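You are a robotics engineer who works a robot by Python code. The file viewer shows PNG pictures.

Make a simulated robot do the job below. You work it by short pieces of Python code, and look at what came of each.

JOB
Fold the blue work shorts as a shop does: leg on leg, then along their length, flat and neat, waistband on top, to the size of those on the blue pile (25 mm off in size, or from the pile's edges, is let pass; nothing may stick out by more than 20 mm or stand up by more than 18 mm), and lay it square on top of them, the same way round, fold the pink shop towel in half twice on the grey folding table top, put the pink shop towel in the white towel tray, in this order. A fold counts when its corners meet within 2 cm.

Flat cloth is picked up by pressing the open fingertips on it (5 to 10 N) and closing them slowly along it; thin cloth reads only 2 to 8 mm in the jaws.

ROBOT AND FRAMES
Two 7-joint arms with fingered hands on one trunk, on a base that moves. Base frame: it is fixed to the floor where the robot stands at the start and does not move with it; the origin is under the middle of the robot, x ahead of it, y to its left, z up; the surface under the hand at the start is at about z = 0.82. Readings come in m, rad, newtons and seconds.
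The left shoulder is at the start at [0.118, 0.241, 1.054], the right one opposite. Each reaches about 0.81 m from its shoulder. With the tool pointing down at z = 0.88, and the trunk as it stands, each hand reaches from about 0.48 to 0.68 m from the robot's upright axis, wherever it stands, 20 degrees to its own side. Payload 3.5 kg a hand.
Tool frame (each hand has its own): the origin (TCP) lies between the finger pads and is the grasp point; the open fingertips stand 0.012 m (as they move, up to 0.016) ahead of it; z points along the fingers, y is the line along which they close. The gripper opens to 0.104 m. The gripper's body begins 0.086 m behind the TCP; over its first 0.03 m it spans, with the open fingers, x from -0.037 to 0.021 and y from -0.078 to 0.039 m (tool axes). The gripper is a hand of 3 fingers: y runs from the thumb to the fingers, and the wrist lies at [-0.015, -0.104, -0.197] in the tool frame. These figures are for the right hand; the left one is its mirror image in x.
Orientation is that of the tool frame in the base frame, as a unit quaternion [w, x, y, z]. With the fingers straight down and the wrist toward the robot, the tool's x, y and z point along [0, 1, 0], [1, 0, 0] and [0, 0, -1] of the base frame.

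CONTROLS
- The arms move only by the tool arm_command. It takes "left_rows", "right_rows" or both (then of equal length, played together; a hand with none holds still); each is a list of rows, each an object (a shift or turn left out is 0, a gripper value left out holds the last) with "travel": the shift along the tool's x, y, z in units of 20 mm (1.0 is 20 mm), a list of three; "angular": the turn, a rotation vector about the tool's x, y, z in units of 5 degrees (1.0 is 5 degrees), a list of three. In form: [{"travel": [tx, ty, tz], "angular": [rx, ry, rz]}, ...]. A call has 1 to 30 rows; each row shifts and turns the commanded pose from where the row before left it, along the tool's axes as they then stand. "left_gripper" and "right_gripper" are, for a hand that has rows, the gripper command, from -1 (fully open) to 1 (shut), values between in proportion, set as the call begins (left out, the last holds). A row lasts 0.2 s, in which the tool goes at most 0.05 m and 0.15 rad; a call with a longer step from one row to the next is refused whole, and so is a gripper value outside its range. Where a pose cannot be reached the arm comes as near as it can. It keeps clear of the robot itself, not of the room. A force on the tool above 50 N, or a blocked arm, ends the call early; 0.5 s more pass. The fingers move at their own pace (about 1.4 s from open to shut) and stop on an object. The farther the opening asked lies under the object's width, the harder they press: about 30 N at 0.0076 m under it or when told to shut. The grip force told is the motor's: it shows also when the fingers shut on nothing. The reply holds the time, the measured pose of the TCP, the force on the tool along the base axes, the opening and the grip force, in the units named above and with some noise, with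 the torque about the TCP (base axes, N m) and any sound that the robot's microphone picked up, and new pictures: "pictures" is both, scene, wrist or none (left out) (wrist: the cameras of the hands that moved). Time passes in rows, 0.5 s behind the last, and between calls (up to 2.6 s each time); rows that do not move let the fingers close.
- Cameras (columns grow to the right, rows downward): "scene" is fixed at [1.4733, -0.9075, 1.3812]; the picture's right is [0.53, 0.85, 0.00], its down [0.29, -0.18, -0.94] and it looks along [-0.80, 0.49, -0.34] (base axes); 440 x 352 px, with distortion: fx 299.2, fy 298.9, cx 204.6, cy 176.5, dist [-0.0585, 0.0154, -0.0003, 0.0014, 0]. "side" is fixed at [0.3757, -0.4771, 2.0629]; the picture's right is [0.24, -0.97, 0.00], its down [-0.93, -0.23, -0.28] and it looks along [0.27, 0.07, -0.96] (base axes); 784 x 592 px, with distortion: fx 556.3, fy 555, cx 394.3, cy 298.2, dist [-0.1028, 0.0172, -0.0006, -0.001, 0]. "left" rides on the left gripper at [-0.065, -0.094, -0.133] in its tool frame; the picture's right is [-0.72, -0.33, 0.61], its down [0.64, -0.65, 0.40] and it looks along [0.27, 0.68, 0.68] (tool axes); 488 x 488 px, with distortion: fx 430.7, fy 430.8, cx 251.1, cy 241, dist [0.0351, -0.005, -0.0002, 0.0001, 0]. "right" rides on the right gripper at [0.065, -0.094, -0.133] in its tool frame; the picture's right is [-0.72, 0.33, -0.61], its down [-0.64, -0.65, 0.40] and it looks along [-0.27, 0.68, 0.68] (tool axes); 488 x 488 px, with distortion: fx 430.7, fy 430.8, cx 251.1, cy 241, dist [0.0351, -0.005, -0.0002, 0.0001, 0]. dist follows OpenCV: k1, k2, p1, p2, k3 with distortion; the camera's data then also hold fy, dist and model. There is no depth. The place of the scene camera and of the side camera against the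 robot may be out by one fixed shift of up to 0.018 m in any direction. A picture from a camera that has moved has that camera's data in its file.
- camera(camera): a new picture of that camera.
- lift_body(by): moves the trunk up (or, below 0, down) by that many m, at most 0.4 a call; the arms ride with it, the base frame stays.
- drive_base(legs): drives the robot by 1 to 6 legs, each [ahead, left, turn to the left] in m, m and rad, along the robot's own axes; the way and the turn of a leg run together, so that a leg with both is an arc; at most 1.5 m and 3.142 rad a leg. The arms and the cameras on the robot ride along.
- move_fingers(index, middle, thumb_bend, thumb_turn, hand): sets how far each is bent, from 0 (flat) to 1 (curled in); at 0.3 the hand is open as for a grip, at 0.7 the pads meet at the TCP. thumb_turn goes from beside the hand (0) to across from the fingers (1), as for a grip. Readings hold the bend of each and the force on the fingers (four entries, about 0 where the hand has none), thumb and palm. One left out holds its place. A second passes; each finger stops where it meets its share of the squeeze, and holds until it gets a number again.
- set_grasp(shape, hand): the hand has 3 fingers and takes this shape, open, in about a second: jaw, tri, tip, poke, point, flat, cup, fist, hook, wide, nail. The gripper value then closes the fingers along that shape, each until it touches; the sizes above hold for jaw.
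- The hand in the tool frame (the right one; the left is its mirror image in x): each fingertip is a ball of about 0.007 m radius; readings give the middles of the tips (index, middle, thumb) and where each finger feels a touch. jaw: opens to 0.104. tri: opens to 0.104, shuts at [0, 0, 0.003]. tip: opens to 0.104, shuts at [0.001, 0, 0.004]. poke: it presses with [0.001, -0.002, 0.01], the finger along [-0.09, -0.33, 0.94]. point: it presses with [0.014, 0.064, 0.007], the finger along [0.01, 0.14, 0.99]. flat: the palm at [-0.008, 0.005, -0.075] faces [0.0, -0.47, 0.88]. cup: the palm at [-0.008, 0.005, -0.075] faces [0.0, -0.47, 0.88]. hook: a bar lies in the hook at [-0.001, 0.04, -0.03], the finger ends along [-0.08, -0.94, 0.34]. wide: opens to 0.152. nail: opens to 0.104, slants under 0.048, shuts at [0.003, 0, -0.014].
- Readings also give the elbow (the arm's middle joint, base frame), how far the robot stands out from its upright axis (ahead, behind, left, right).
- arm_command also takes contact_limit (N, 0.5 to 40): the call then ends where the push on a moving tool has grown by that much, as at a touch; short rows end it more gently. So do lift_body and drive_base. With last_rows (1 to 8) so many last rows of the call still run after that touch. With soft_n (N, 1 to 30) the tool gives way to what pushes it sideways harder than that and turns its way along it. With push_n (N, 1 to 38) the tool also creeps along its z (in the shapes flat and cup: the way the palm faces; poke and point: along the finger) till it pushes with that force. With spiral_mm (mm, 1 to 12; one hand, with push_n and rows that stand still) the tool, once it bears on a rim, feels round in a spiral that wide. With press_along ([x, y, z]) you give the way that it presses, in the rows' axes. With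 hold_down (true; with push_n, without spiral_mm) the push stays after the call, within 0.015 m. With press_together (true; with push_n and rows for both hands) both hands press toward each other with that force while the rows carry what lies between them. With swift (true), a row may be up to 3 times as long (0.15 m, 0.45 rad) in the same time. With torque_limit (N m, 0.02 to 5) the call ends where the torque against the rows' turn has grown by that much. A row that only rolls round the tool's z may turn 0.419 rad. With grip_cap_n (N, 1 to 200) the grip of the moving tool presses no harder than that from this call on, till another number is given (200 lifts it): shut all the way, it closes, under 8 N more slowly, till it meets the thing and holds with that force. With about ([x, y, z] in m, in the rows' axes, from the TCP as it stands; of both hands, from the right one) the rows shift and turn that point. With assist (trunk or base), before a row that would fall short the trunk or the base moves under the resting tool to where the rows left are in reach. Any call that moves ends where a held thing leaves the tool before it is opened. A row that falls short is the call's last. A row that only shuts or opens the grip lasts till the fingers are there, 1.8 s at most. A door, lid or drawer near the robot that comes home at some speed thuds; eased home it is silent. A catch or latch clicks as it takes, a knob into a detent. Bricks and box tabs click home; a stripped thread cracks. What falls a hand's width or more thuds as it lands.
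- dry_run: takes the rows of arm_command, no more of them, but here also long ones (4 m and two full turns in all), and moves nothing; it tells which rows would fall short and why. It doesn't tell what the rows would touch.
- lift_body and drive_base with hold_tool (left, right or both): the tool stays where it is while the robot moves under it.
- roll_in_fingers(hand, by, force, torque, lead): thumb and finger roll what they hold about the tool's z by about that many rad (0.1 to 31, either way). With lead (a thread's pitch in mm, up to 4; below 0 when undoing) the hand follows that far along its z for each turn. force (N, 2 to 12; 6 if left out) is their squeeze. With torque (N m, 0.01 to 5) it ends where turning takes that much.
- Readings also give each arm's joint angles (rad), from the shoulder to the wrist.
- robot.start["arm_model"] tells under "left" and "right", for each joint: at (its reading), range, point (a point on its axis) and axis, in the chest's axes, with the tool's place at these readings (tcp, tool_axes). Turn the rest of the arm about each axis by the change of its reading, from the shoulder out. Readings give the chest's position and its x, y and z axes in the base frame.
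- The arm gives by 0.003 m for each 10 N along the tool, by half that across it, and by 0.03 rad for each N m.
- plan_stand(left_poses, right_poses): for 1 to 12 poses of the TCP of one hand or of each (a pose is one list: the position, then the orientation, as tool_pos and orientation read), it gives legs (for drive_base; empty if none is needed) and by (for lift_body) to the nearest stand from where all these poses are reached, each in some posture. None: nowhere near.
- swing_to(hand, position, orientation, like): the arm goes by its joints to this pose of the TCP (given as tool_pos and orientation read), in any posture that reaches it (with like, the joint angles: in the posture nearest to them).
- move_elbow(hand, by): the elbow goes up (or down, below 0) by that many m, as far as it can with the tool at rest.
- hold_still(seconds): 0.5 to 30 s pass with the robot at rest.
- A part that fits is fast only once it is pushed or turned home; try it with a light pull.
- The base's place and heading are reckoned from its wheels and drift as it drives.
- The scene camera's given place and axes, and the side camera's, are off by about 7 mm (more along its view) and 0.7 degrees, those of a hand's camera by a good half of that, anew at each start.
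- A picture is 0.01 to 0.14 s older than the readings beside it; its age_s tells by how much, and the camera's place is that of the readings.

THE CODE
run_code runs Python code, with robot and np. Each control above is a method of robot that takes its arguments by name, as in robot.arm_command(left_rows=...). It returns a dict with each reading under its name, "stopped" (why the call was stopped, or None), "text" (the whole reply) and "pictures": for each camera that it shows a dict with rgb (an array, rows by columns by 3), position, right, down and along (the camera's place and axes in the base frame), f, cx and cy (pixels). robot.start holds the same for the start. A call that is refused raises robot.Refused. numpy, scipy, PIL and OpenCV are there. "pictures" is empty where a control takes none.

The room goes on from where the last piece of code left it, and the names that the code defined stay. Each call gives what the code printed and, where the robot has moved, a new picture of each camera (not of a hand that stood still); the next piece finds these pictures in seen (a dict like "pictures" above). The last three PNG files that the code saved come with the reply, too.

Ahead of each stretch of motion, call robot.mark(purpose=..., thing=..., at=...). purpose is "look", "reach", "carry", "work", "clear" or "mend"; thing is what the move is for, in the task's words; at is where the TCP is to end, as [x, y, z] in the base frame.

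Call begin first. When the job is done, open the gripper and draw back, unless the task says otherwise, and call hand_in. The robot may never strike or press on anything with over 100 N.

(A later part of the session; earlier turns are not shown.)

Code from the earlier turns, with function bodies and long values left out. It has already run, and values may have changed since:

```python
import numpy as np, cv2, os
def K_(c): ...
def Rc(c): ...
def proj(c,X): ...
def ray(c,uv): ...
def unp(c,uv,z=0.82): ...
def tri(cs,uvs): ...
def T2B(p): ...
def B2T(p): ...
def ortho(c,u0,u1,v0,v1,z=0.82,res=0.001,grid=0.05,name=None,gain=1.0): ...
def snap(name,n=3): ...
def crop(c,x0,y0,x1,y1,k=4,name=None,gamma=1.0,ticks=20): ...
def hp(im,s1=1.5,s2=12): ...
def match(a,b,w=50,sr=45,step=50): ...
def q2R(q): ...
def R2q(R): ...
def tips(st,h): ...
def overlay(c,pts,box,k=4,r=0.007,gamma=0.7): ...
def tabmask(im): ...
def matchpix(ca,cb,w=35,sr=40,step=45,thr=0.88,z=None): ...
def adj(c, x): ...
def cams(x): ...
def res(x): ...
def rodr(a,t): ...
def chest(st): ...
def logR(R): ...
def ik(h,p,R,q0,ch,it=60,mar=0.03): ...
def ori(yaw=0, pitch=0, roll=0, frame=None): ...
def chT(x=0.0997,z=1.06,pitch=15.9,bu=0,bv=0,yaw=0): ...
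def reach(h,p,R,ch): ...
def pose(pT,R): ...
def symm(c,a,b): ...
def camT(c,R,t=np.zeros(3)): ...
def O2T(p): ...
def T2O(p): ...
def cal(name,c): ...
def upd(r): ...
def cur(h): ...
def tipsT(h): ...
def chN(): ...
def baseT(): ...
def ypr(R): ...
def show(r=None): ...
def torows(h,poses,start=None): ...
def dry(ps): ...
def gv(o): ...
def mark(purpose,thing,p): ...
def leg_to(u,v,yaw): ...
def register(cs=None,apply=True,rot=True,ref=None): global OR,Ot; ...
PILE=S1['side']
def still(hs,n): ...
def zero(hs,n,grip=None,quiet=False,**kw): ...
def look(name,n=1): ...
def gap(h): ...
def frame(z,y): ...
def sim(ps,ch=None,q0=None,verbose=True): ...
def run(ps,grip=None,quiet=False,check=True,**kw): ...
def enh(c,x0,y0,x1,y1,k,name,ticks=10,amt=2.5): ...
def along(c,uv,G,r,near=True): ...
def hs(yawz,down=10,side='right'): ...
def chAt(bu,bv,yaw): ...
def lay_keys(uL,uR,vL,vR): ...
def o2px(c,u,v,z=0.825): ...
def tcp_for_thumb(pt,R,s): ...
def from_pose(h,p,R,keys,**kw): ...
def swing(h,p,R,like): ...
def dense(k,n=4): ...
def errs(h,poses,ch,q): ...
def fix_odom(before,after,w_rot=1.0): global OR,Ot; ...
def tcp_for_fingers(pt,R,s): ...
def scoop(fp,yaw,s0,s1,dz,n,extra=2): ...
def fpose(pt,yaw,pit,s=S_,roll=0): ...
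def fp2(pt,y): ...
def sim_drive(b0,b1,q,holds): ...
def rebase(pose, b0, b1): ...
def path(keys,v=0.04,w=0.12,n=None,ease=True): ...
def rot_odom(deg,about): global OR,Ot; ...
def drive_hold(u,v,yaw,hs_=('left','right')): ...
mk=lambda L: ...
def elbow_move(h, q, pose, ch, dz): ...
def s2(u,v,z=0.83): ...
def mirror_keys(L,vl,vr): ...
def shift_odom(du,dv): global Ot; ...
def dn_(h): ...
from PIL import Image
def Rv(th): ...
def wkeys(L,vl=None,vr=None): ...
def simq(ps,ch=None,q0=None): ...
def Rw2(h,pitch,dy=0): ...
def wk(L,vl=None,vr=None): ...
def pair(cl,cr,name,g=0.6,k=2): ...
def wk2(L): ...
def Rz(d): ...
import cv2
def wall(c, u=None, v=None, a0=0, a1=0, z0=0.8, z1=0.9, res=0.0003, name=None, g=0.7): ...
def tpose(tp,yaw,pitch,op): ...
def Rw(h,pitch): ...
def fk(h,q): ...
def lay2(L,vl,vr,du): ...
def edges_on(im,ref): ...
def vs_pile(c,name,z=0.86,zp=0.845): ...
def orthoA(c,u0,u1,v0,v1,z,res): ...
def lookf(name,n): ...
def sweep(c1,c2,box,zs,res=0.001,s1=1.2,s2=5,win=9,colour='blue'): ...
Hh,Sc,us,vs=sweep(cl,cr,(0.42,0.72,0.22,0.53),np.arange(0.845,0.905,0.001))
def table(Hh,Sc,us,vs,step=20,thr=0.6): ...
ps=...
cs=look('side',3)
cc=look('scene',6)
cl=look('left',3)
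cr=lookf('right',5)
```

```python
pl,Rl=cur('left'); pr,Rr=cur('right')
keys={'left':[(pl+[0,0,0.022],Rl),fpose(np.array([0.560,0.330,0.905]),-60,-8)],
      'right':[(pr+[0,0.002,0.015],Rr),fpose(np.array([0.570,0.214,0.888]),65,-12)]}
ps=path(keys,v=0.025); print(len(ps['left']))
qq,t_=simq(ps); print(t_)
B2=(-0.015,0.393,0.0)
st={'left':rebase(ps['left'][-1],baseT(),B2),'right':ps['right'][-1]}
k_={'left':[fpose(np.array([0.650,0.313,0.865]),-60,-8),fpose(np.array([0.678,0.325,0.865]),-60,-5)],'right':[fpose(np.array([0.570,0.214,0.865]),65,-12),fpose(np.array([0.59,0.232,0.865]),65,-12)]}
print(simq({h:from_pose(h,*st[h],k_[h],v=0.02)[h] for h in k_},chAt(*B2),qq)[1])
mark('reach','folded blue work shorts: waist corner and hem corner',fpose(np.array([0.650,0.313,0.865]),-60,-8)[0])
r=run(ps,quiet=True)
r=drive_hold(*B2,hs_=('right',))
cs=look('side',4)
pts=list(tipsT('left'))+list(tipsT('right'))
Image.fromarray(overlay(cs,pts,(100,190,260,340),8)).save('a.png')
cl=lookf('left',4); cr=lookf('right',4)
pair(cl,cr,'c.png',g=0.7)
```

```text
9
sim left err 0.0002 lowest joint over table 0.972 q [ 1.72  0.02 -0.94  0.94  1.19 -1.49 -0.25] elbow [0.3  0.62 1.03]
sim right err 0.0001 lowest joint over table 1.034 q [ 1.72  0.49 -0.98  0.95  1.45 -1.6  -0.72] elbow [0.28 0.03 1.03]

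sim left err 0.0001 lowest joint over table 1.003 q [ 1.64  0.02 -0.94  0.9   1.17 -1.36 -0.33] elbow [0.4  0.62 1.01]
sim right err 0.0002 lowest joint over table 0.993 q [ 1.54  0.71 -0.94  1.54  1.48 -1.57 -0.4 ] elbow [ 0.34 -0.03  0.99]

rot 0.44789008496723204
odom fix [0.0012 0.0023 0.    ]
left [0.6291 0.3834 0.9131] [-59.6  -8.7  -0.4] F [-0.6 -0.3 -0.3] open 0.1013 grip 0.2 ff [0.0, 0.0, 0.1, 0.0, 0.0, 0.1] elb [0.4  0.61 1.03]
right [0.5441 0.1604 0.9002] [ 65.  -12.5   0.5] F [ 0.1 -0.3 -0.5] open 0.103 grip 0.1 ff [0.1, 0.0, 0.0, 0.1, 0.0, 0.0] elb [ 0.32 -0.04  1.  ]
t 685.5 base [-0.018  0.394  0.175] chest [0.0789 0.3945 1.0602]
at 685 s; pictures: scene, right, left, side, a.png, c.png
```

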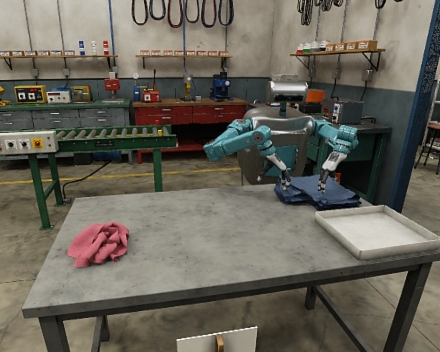

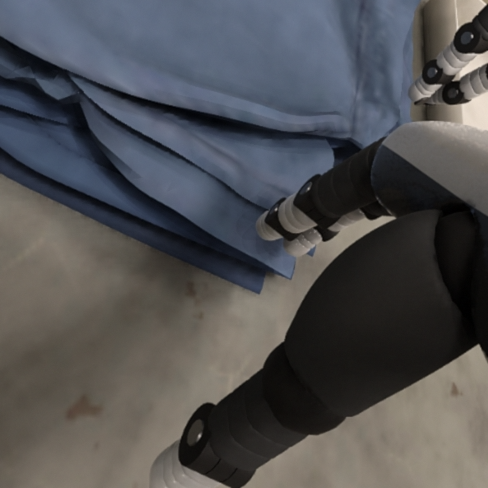

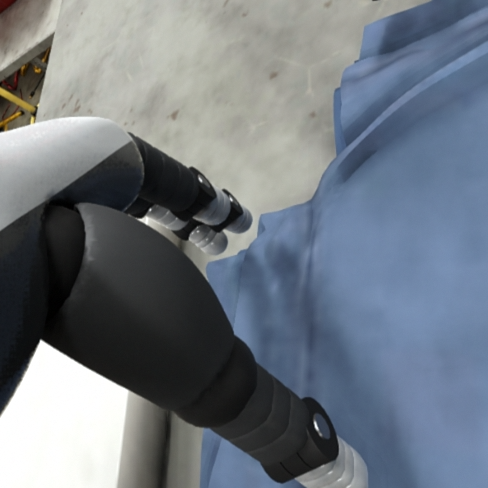

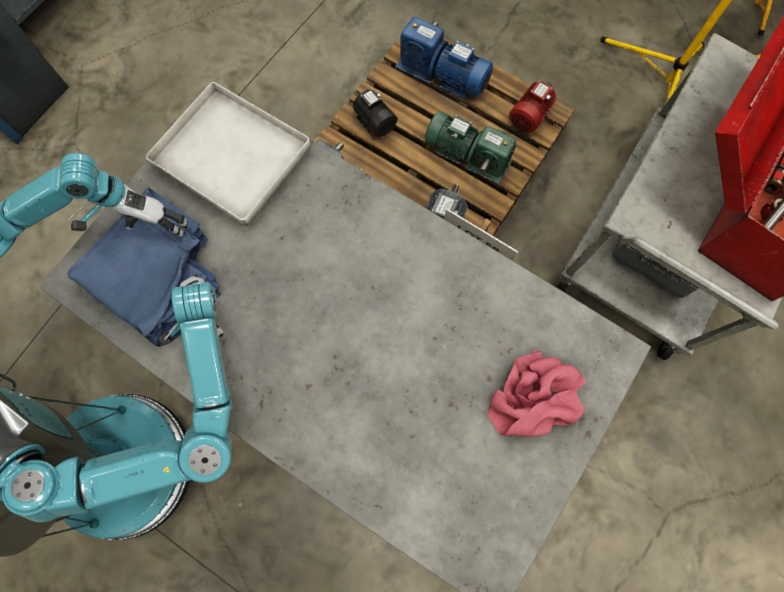

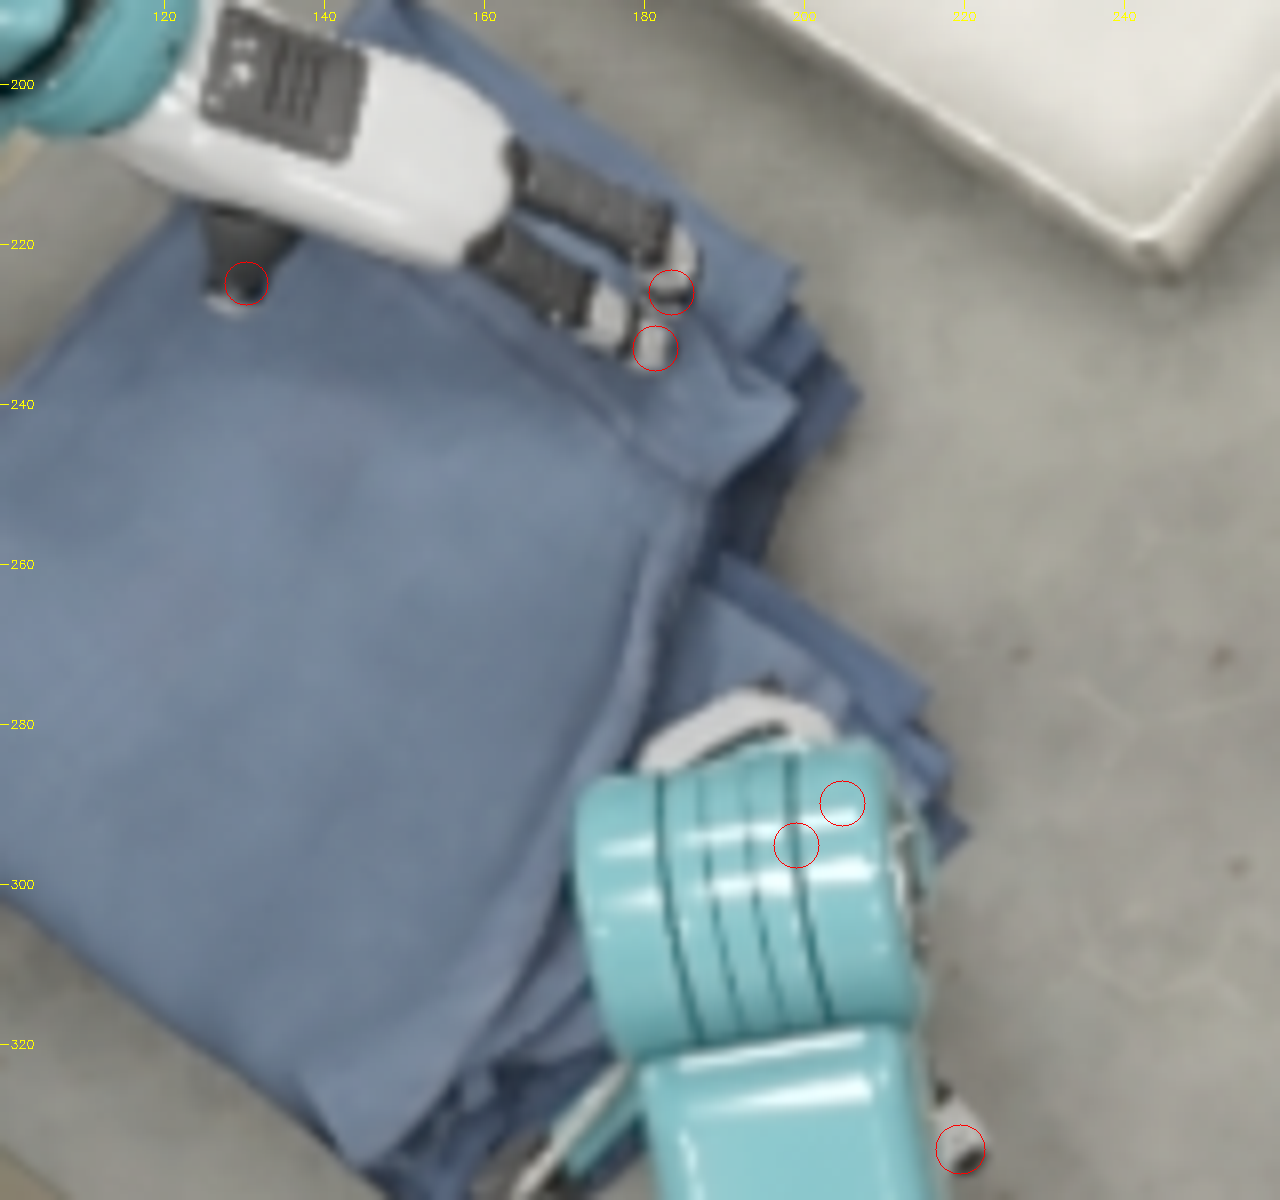

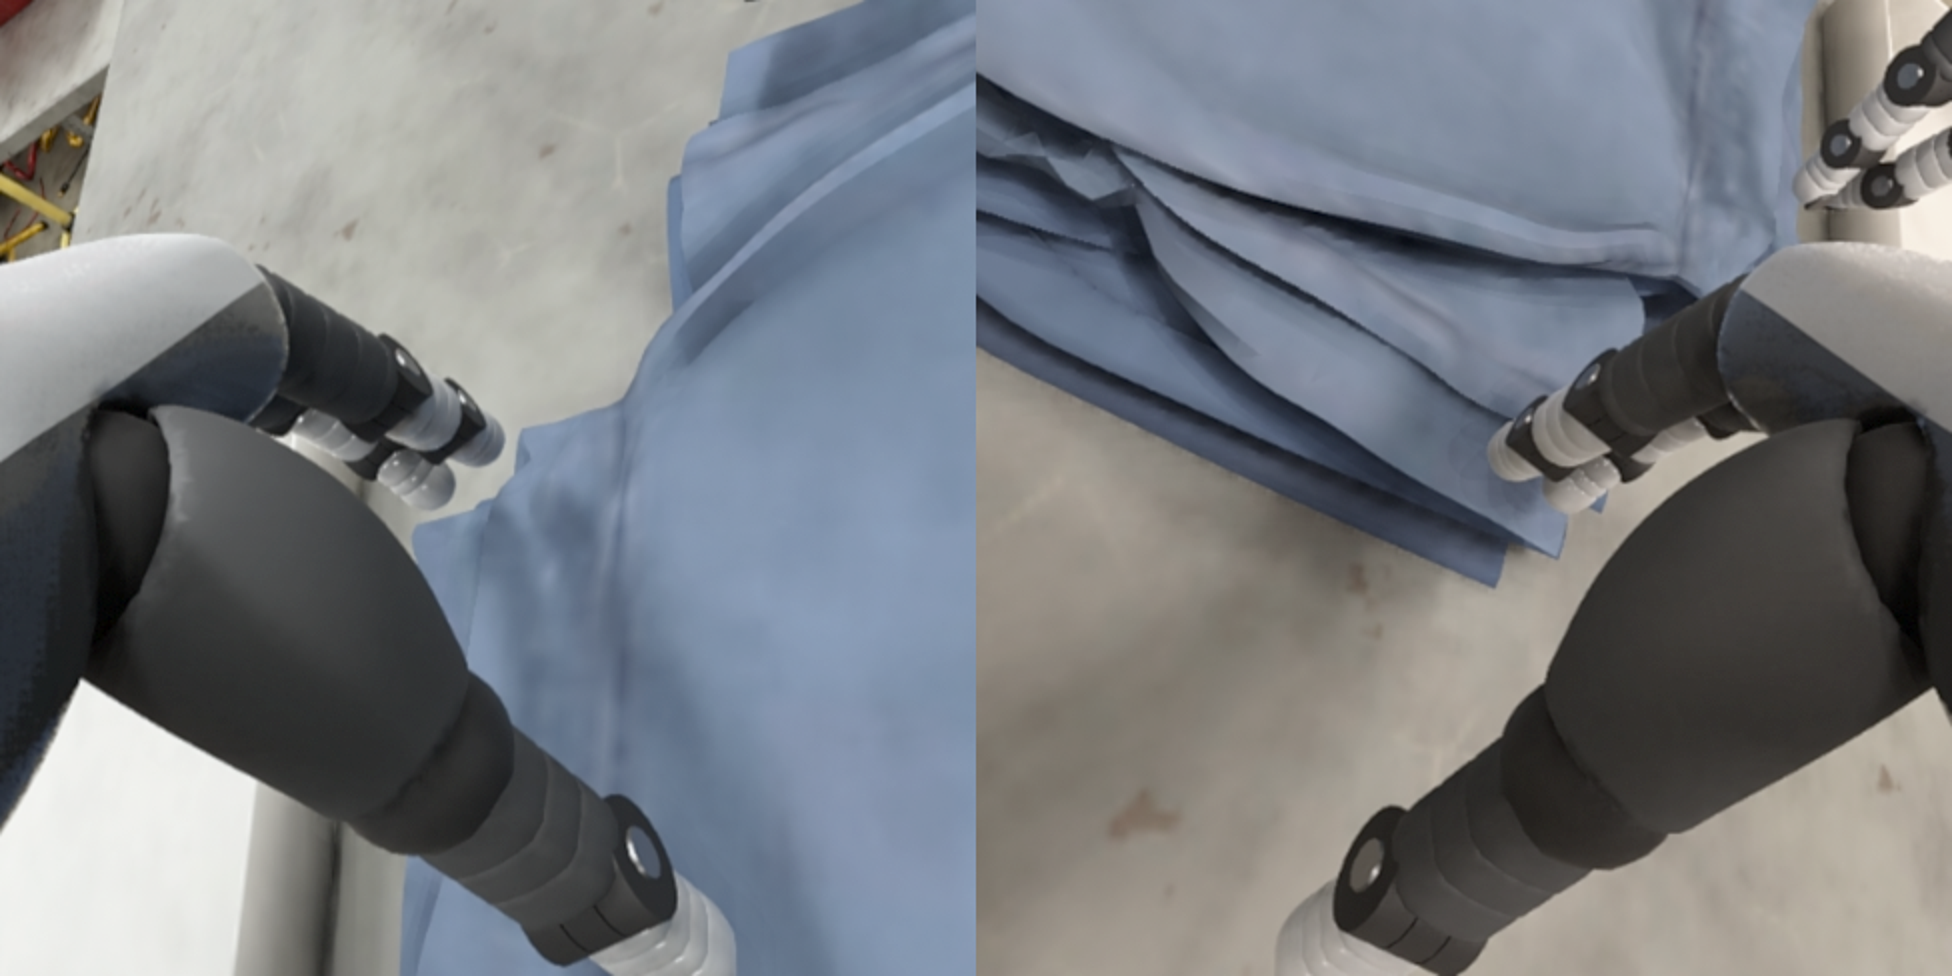

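```python
print('outer waist corner',tri([cl,cs],[(261,214.5),(199,240)]))
print('inner waist corner',tri([cl,cs],[(207,263),(199.5,223)]))
print('outer seam corner',tri([cl,cs],[(312,200),(188,250.5)]))
print('outer hem corner',tri([cl,cr],[(364.5,26),(291.5,278.5)]))
ortho(cl,0.56,0.72,0.17,0.42,z=0.864,res=0.00025,grid=0.02,name='a.png',gain=1.2)
ortho(cr,0.41,0.65,0.17,0.35,z=0.862,res=0.00025,grid=0.02,name='b.png',gain=1.3)
```

```text
outer waist corner (array([0.6673, 0.3092, 0.8582]), [0.0001, 0.0001])
inner waist corner (array([0.7019, 0.3344, 0.8632]), [0.0015, 0.0015])
outer seam corner (array([0.6316, 0.3115, 0.863 ]), [0.0002, 0.0002])
outer hem corner (array([0.5966, 0.1991, 0.8536]), [0.0007, 0.0007])
at 685 s; pictures: a.png, b.png
```

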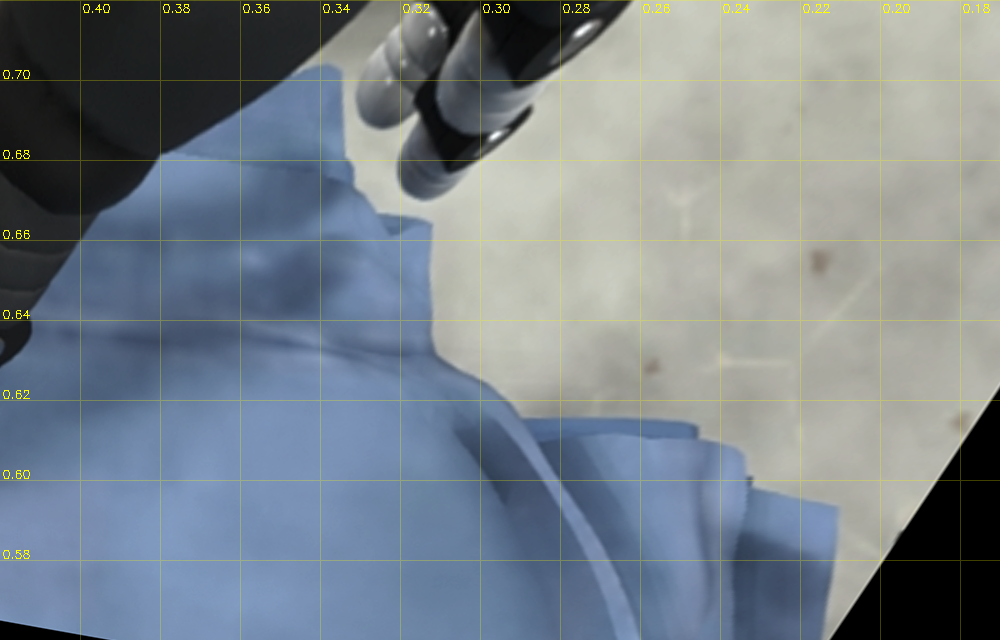

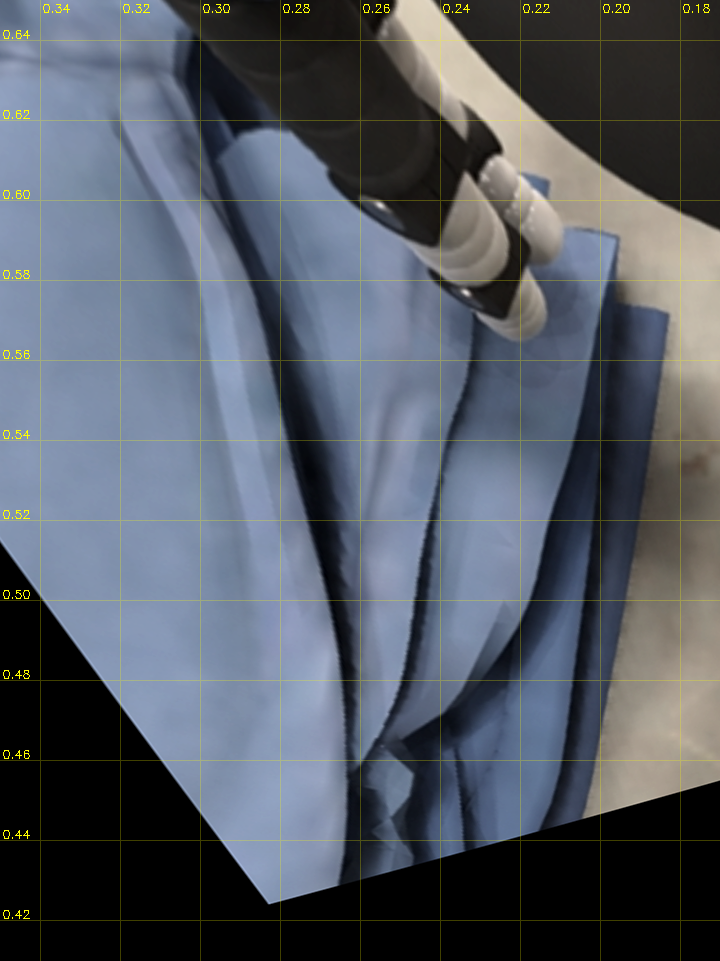

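```python
ps=path({'left':[fpose(np.array([0.648,0.317,0.885]),-62,-9),fpose(np.array([0.648,0.317,0.865]),-62,-9)]},v=0.014); print(len(ps['left']))
mark('work','folded blue work shorts: bring the waist corners together',fpose(np.array([0.677,0.325,0.863]),-62,-9)[0])
r=run(ps)
print(tipsT('left'))
pl,Rl=cur('left')
dl=np.array([0.029,0.008,0])
fr=[0,0,0.06,0.2,0.38,0.56,0.74,0.9,1]
r=run({'left':[(pl+dl*f_,Rl) for f_ in fr]},push_n=2.5,press_along=dn_('left'))
print(tipsT('left'))
cs=look('side',4); cc=look('scene',6)
vs_pile(cs,'b.png',z=0.865,zp=0.852)
cl=lookf('left',3); cr=lookf('right',3)
pair(cl,cr,'c.png',g=0.7)
crop(cc,255,155,375,220,10,'a.png',gamma=0.6,ticks=10)
```

```text
5
left [0.6208 0.3681 0.8797] [-62.   -9.1  -0.1] F [ 0.4 -0.   1.3] open 0.1013 grip 0.0 ff [0.0, 0.0, 0.0, 0.1, 0.1, 0.1] elb [0.4  0.61 1.01]
right [0.5445 0.1605 0.8999] [ 65.  -12.5   0.5] F [ 0.4 -0.6  0.2] open 0.103 grip 0.1 ff [0.0, 0.0, 0.0, 0.0, 0.1, 0.0] elb [ 0.33 -0.04  1.  ]
t 686.9 base [-0.018  0.393  0.175] chest [0.0793 0.3946 1.0602]
[[0.6419 0.3148 0.8679]
 [0.6582 0.3223 0.8666]
 [0.5936 0.4193 0.8872]]
left [0.6488 0.3756 0.8719] [-62.   -9.   -0.1] F [-1.4 -0.6  0.3] open 0.0969 grip 0.0 ff [0.1, 0.1, 0.0, 0.0, 0.0, 0.0] elb [0.4  0.59 1.03]
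right [0.5445 0.1604 0.8999] [ 65.  -12.5   0.5] F [1.2 0.2 0.3] open 0.103 grip 0.1 ff [0.0, 0.0, 0.0, 0.0, 0.0, 0.0] elb [ 0.33 -0.04  1.  ]
t 689.1 base [-0.018  0.393  0.175] chest [0.0792 0.3944 1.0601]
[[0.6703 0.3219 0.8603]
 [0.6862 0.3298 0.8589]
 [0.6203 0.4282 0.8807]]
at 690 s; pictures: scene, left, side, b.png, c.png, a.png
```

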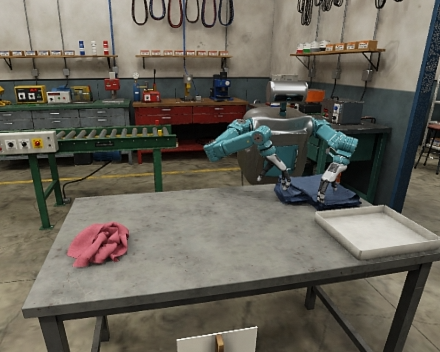

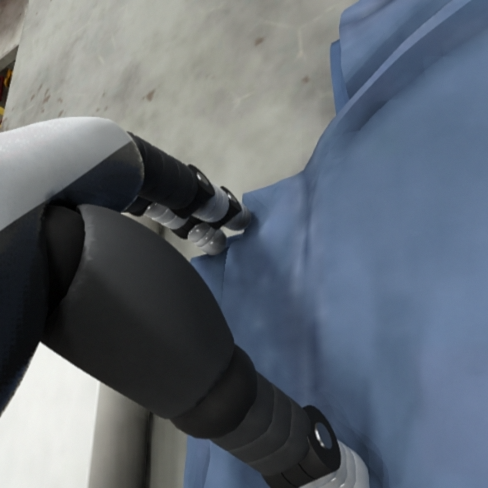

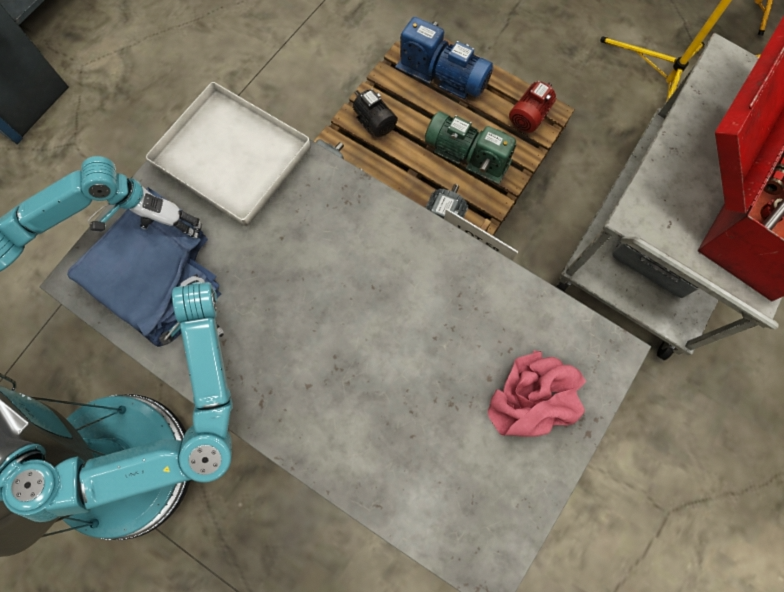

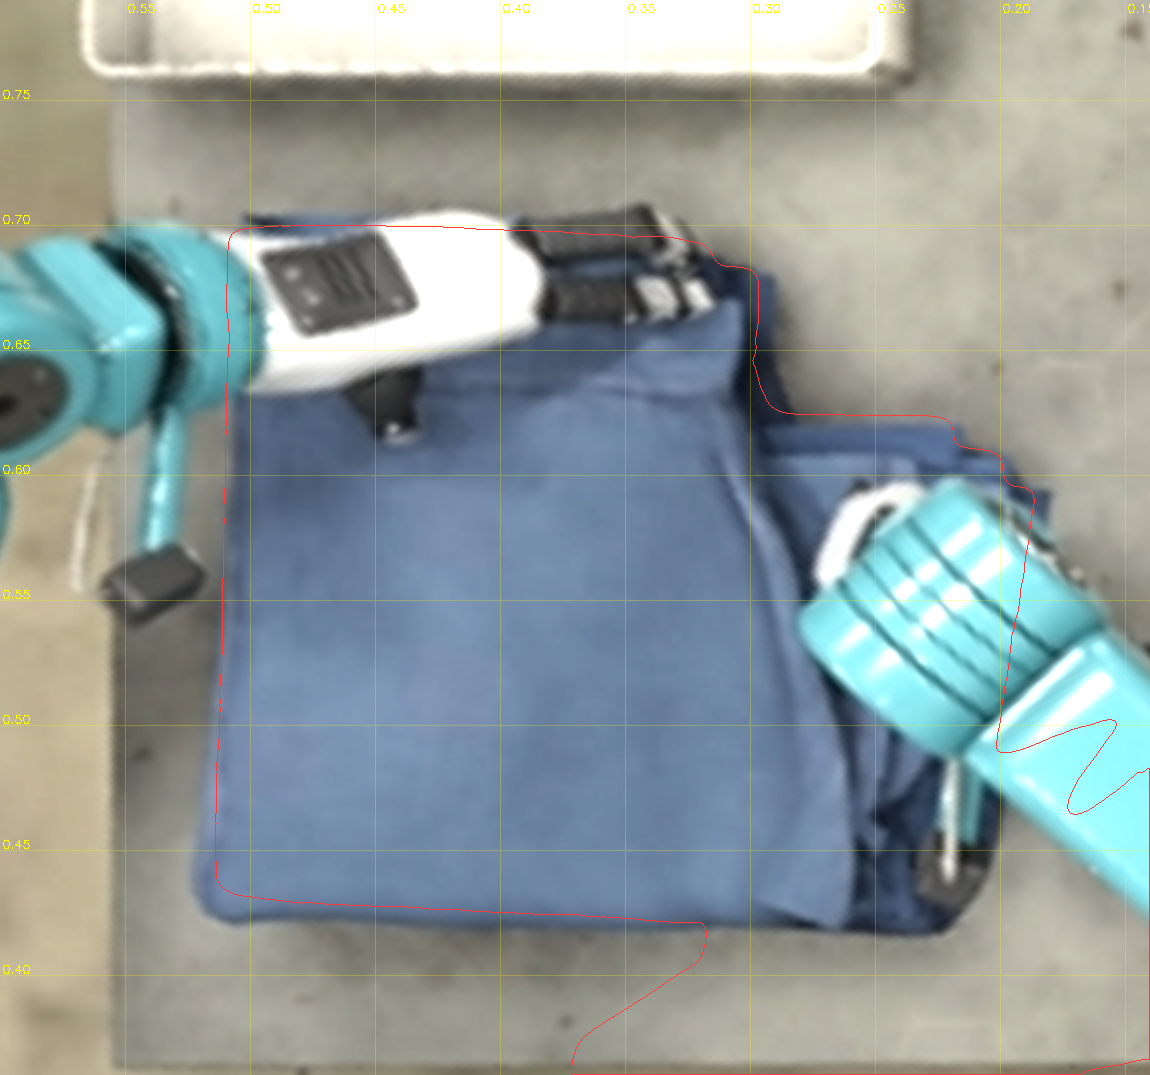

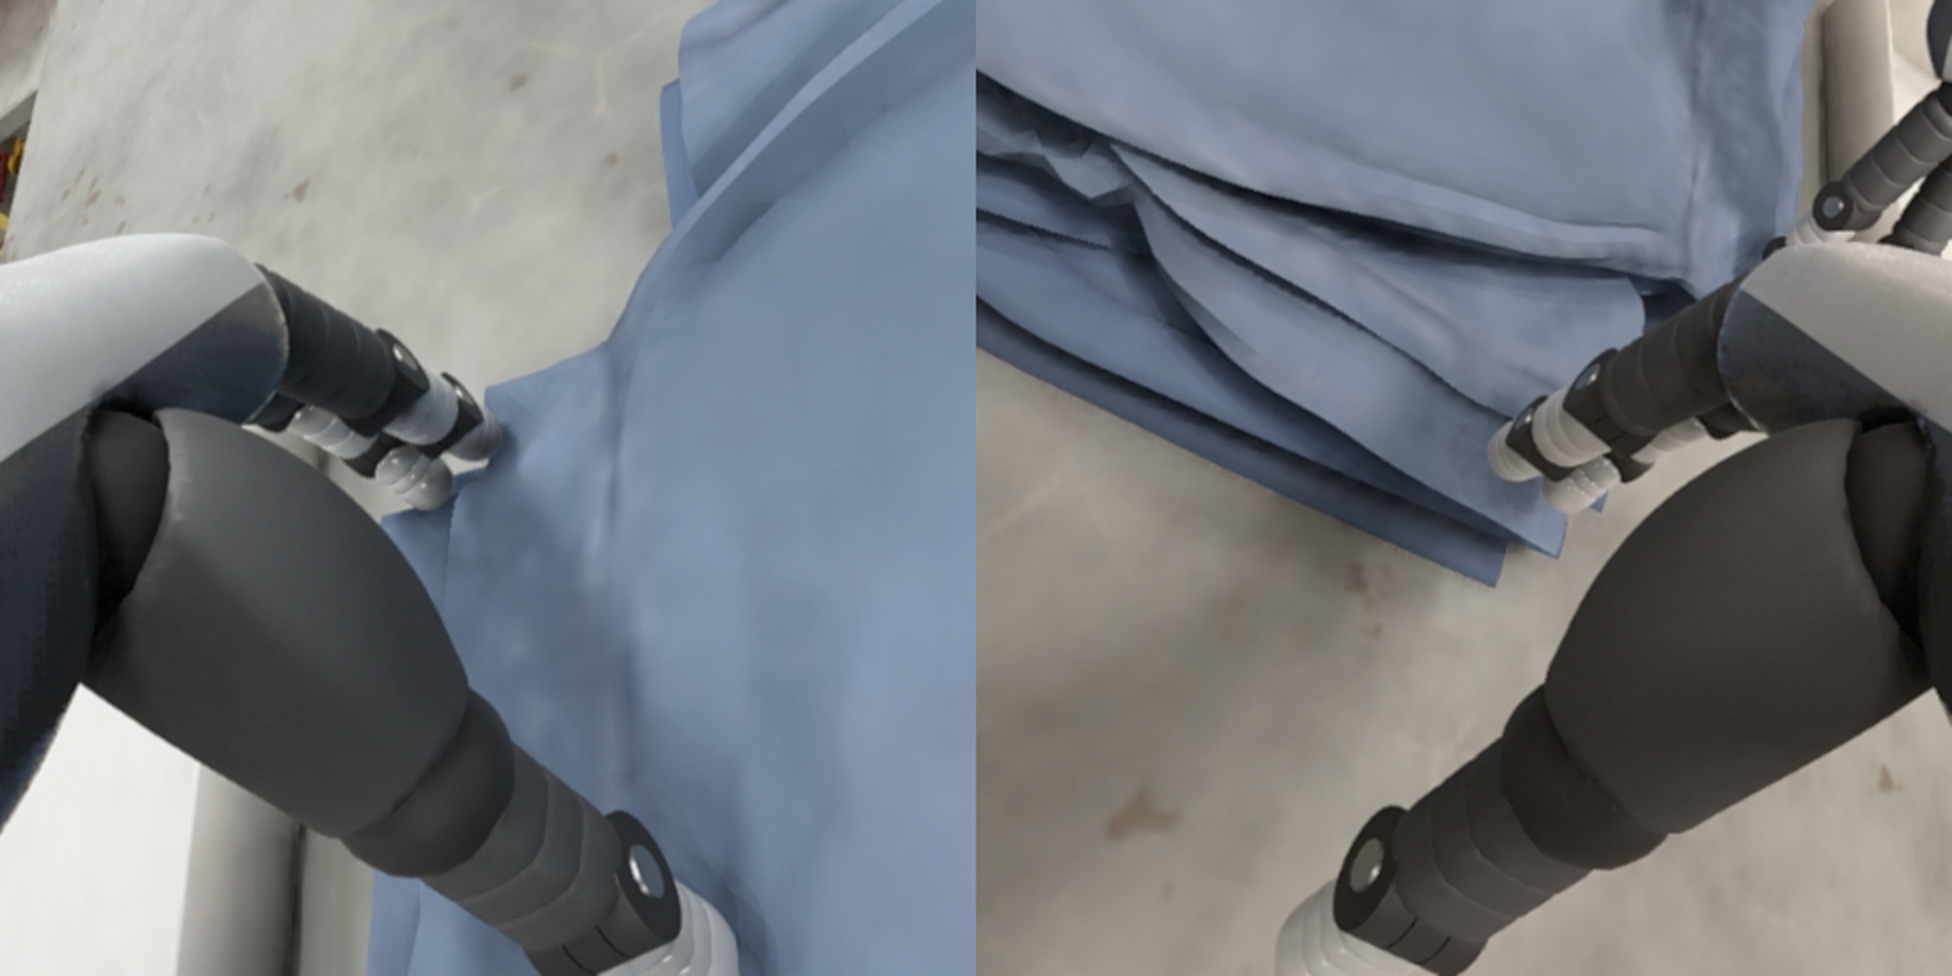

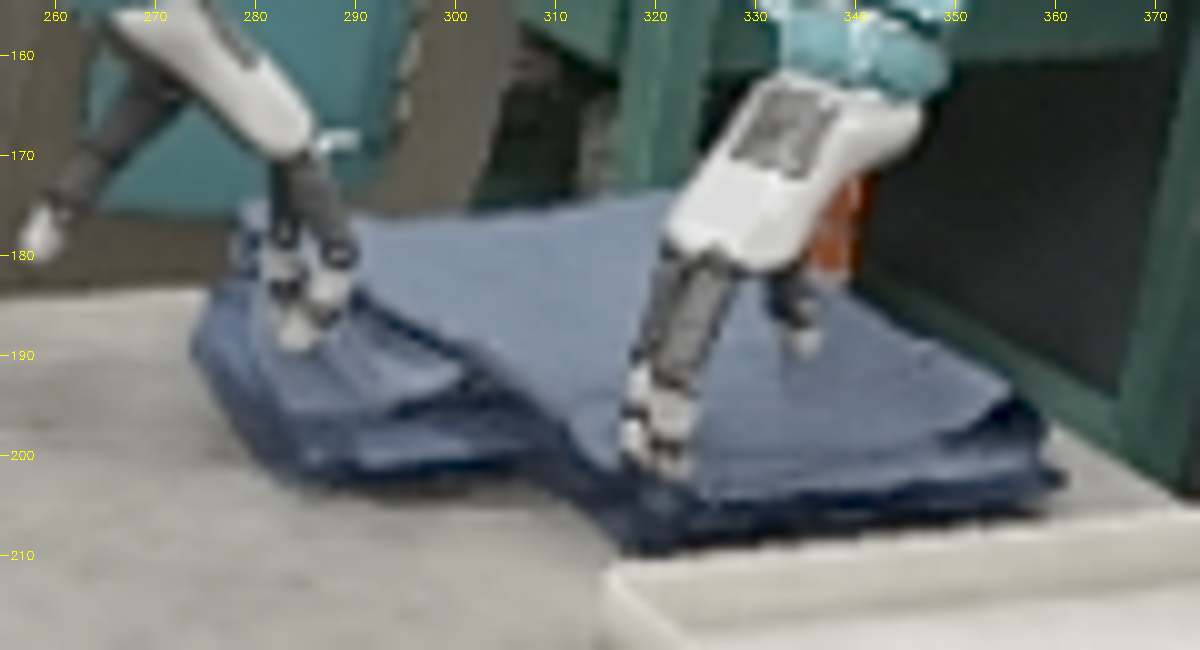

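```python
print(r['text'][:1500])
r=upd(robot.hold_still(seconds=0.5)); show(r)
print(tipsT('left'))
crop(cl,170,140,350,300,7,'a.png',gamma=0.7)
ortho(PILE,0.56,0.74,0.17,0.42,z=0.85,res=0.00025,grid=0.02,name='b.png',gain=1.6)
```

```text
clock: 689.1
left_tool_pos: [0.7376, 0.1158, 0.8719]
left_orientation: [-0.078, 0.995, 0.067, -0.006]
left_ft_force: [-1.5, -0.1, 0.3]
left_torque: [-0.09, 0.01, -0.11]
left_opening: 0.0969
left_grip_force: 0.0
left_shape: jaw
left_bend: [0.3, 0.3, 0.33, 0.97]
left_finger forces: [0.1, 0.1, 0.0, 0.0, 0.0, 0.0]
left_fingertips: [[-0.0063, 0.0586, 0.0025], [0.0115, 0.0593, 0.0038], [-0.0004, -0.0605, 0.0006]]
left_joint angles: [1.695, -0.079, -0.929, 0.696, 1.161, -1.4, -0.436]
left_elbow: [0.5746, 0.4033, 1.0268]
right_tool_pos: [0.565, -0.0497, 0.8999]
right_orientation: [-0.046, 0.384, 0.917, -0.099]
right_ft_force: [1.2, -0.2, 0.3]
right_torque: [0.0, 0.0, -0.02]
right_opening: 0.103
right_grip_force: 0.1
right_shape: jaw
right_bend: [0.32, 0.3, 0.3, 0.97]
right_finger forces: [0.0, 0.0, 0.0, 0.0, 0.0, 0.0]
right_fingertips: [[0.0056, 0.0545, 0.0041], [-0.011, 0.0594, 0.0038], [-0.0001, -0.0599, 0.0019]]
right_joint angles: [1.543, 0.789, -0.909, 1.614, 1.536, -1.621, -0.38]
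right_elbow: [0.2889, -0.1654, 1.0013]
left joints allow a turn about the tool's z of: [0.175, -1.571]
trunk travel left (down, up): [-0.154, 0.6]
robot x, y, heading: [0.1188, 0.3643, -0.352]
stands out: [0.724, 0.24, 0.301, 0.516]
chest position: [0.2101, 0.3315, 1.0601]
chest axes: [[0.9032, -0.331, -0.2733], [0.3441, 0.9389, 0.0], [0.2566, -0.0941, 0.9619]]
left [0.6492 0.3763 0.8743] [-62.   -9.1  -0.1] F [-0.3 -0.   0.4] open 0.0967 grip 0.1 ff [0.0, 0.1, 0.1, 0.1, 0.0, 0.0] elb [0.4  0.59 1.03]
right [0.5445 0.1604 0.8999] [ 65.  -12.5   0.5] F [-0.8 -0.7  0.5] open 0.103 grip 0.0 ff [0.0, 0.0, 0.1, 0.0, 0.0, 0.1] elb [ 0.33 -0.04  1.  ]
t 690.8 base [-0.018  0.393  0.175] chest [0.0793 0.3945 1.0601]
[[0.6708 0.3241 0.8629]
 [0.6866 0.3305 0.8612]
 [0.6207 0.4289 0.8833]]
at 691 s; pictures: scene, side, a.png, b.png
```

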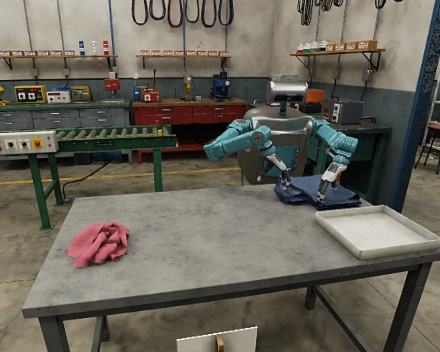

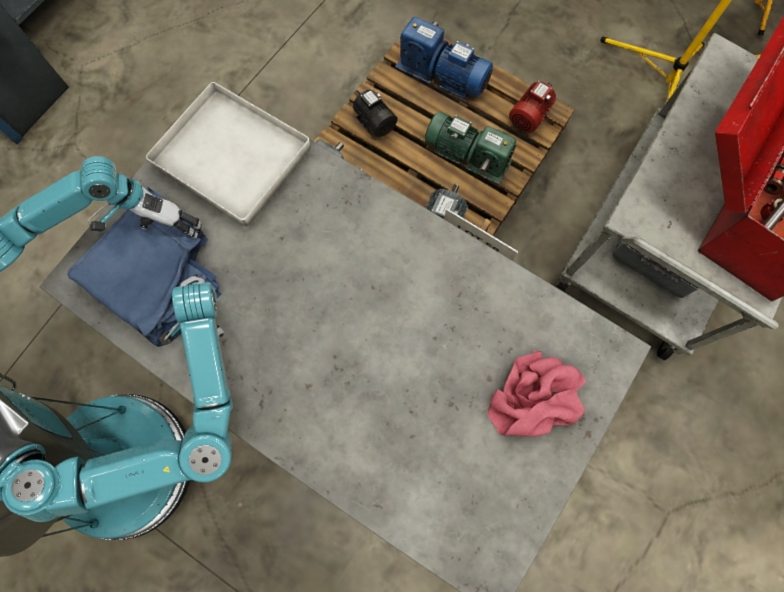

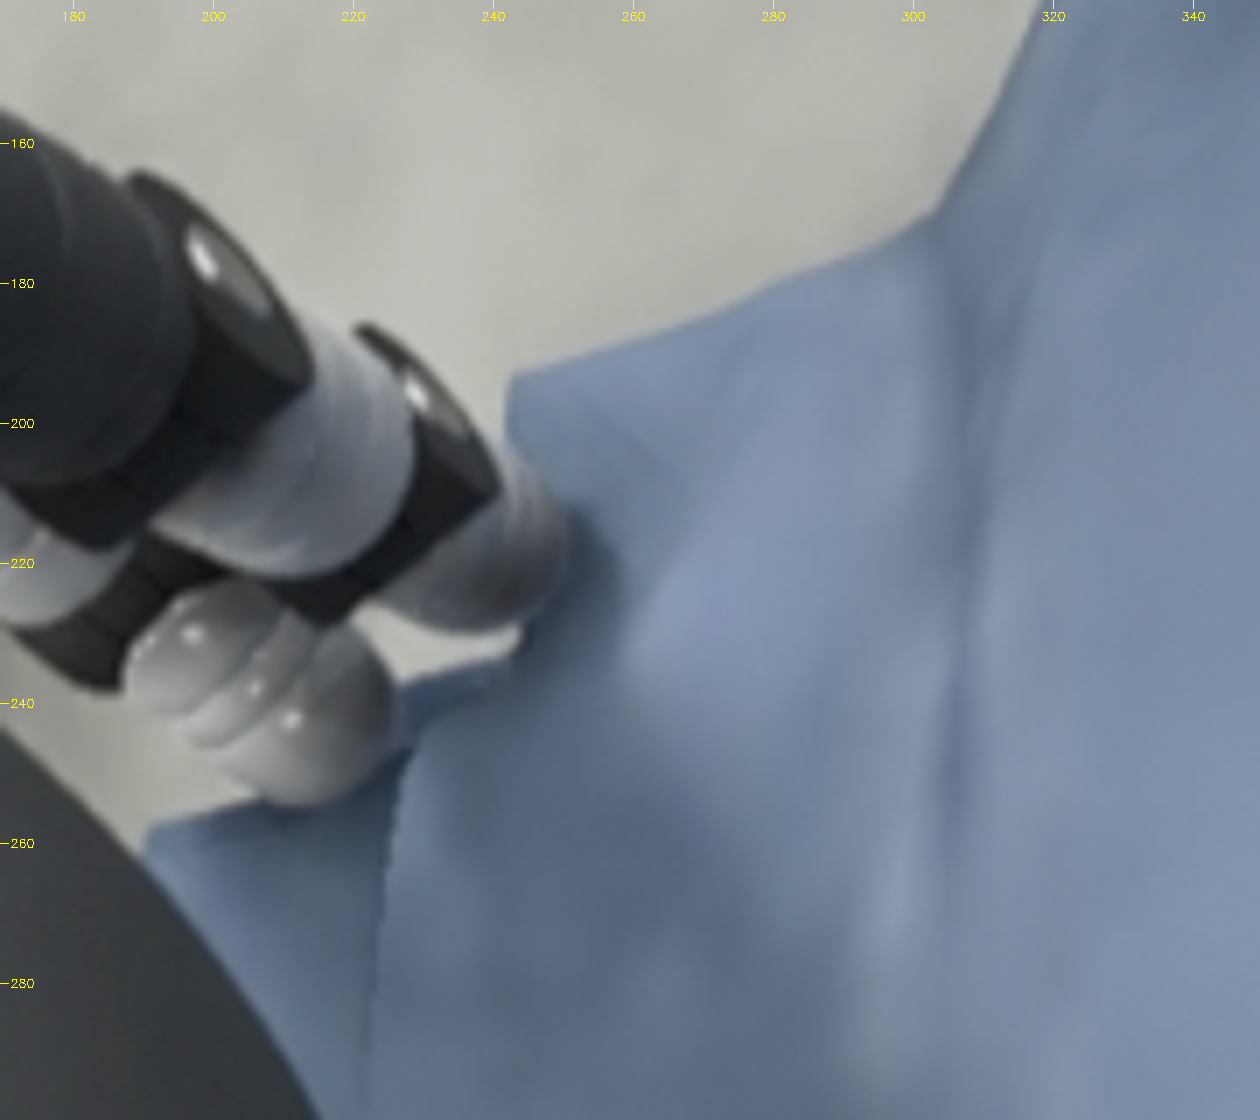

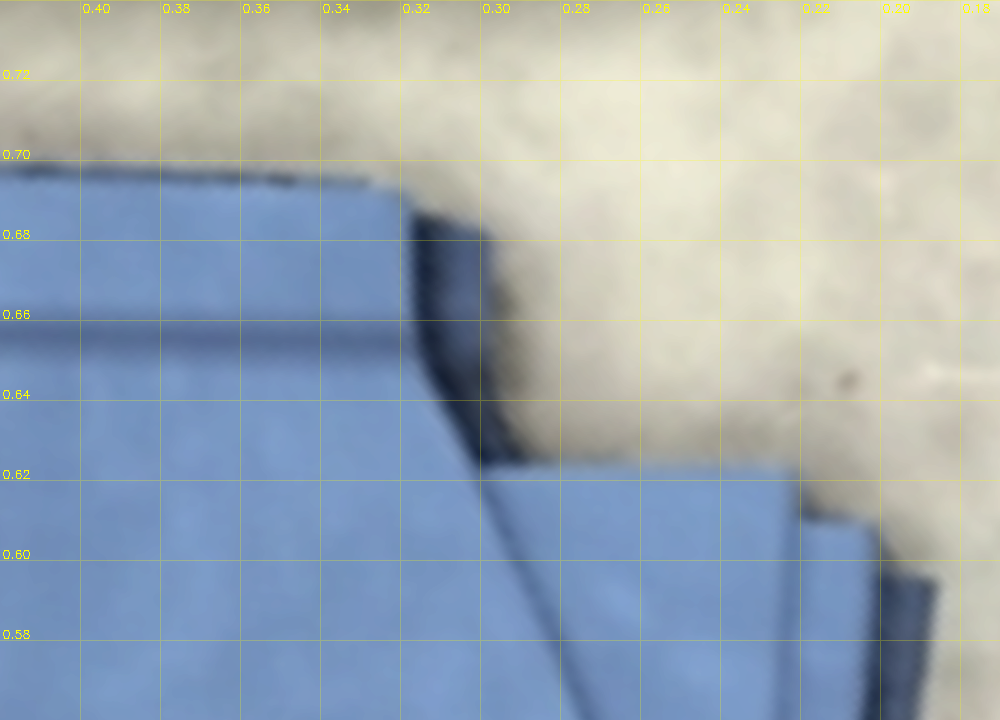

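```python
mark('mend','folded blue work shorts: bring the waist corners together',fpose(np.array([0.677,0.328,0.861]),-62,-10)[0])
ps=path({'left':[fpose(np.array([0.676,0.324,0.880]),-62,-10),fpose(np.array([0.652,0.319,0.882]),-62,-10),fpose(np.array([0.650,0.319,0.861]),-62,-10)]},v=0.016); print(len(ps['left']))
r=run(ps)
r=zero(['left'],4,push_n=4,press_along=dn_('left'),hold_down=True)
print(tipsT('left'))
cl=lookf('left',3)
crop(cl,170,140,350,300,6,'a.png',gamma=0.7)
```

```text
6
left [0.6232 0.3687 0.8768] [-62.   -9.6   0.2] F [0.3 0.3 2.8] open 0.0967 grip 0.1 ff [0.1, 0.0, 0.0, 0.0, 0.0, 0.0] elb [0.4  0.61 1.02]
right [0.5444 0.1606 0.9001] [ 65.  -12.5   0.5] F [-0.5  0.5  0.1] open 0.103 grip 0.0 ff [0.1, 0.0, 0.1, 0.0, 0.0, 0.0] elb [ 0.32 -0.04  1.  ]
t 694.5 base [-0.018  0.393  0.175] chest [0.0776 0.3939 1.0606]
left [0.6235 0.3688 0.8749] [-62.   -9.4   0.3] F [ 0.1 -0.7  2.7] open 0.0952 grip 0.0 ff [0.0, 0.1, 0.1, 0.1, 0.1, 0.0] elb [0.4  0.61 1.02]
right [0.5444 0.1605 0.9   ] [ 65.  -12.5   0.5] F [ 0.4 -0.1 -0.1] open 0.103 grip 0.0 ff [0.0, 0.0, 0.0, 0.0, 0.0, 0.0] elb [ 0.32 -0.04  1.  ]
t 696.3 base [-0.018  0.393  0.175] chest [0.0778 0.3938 1.0605]
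[[0.6446 0.3167 0.8628]
 [0.6608 0.3231 0.8615]
 [0.5954 0.4214 0.8821]]
at 699 s; pictures: scene, left, side, a.png
```

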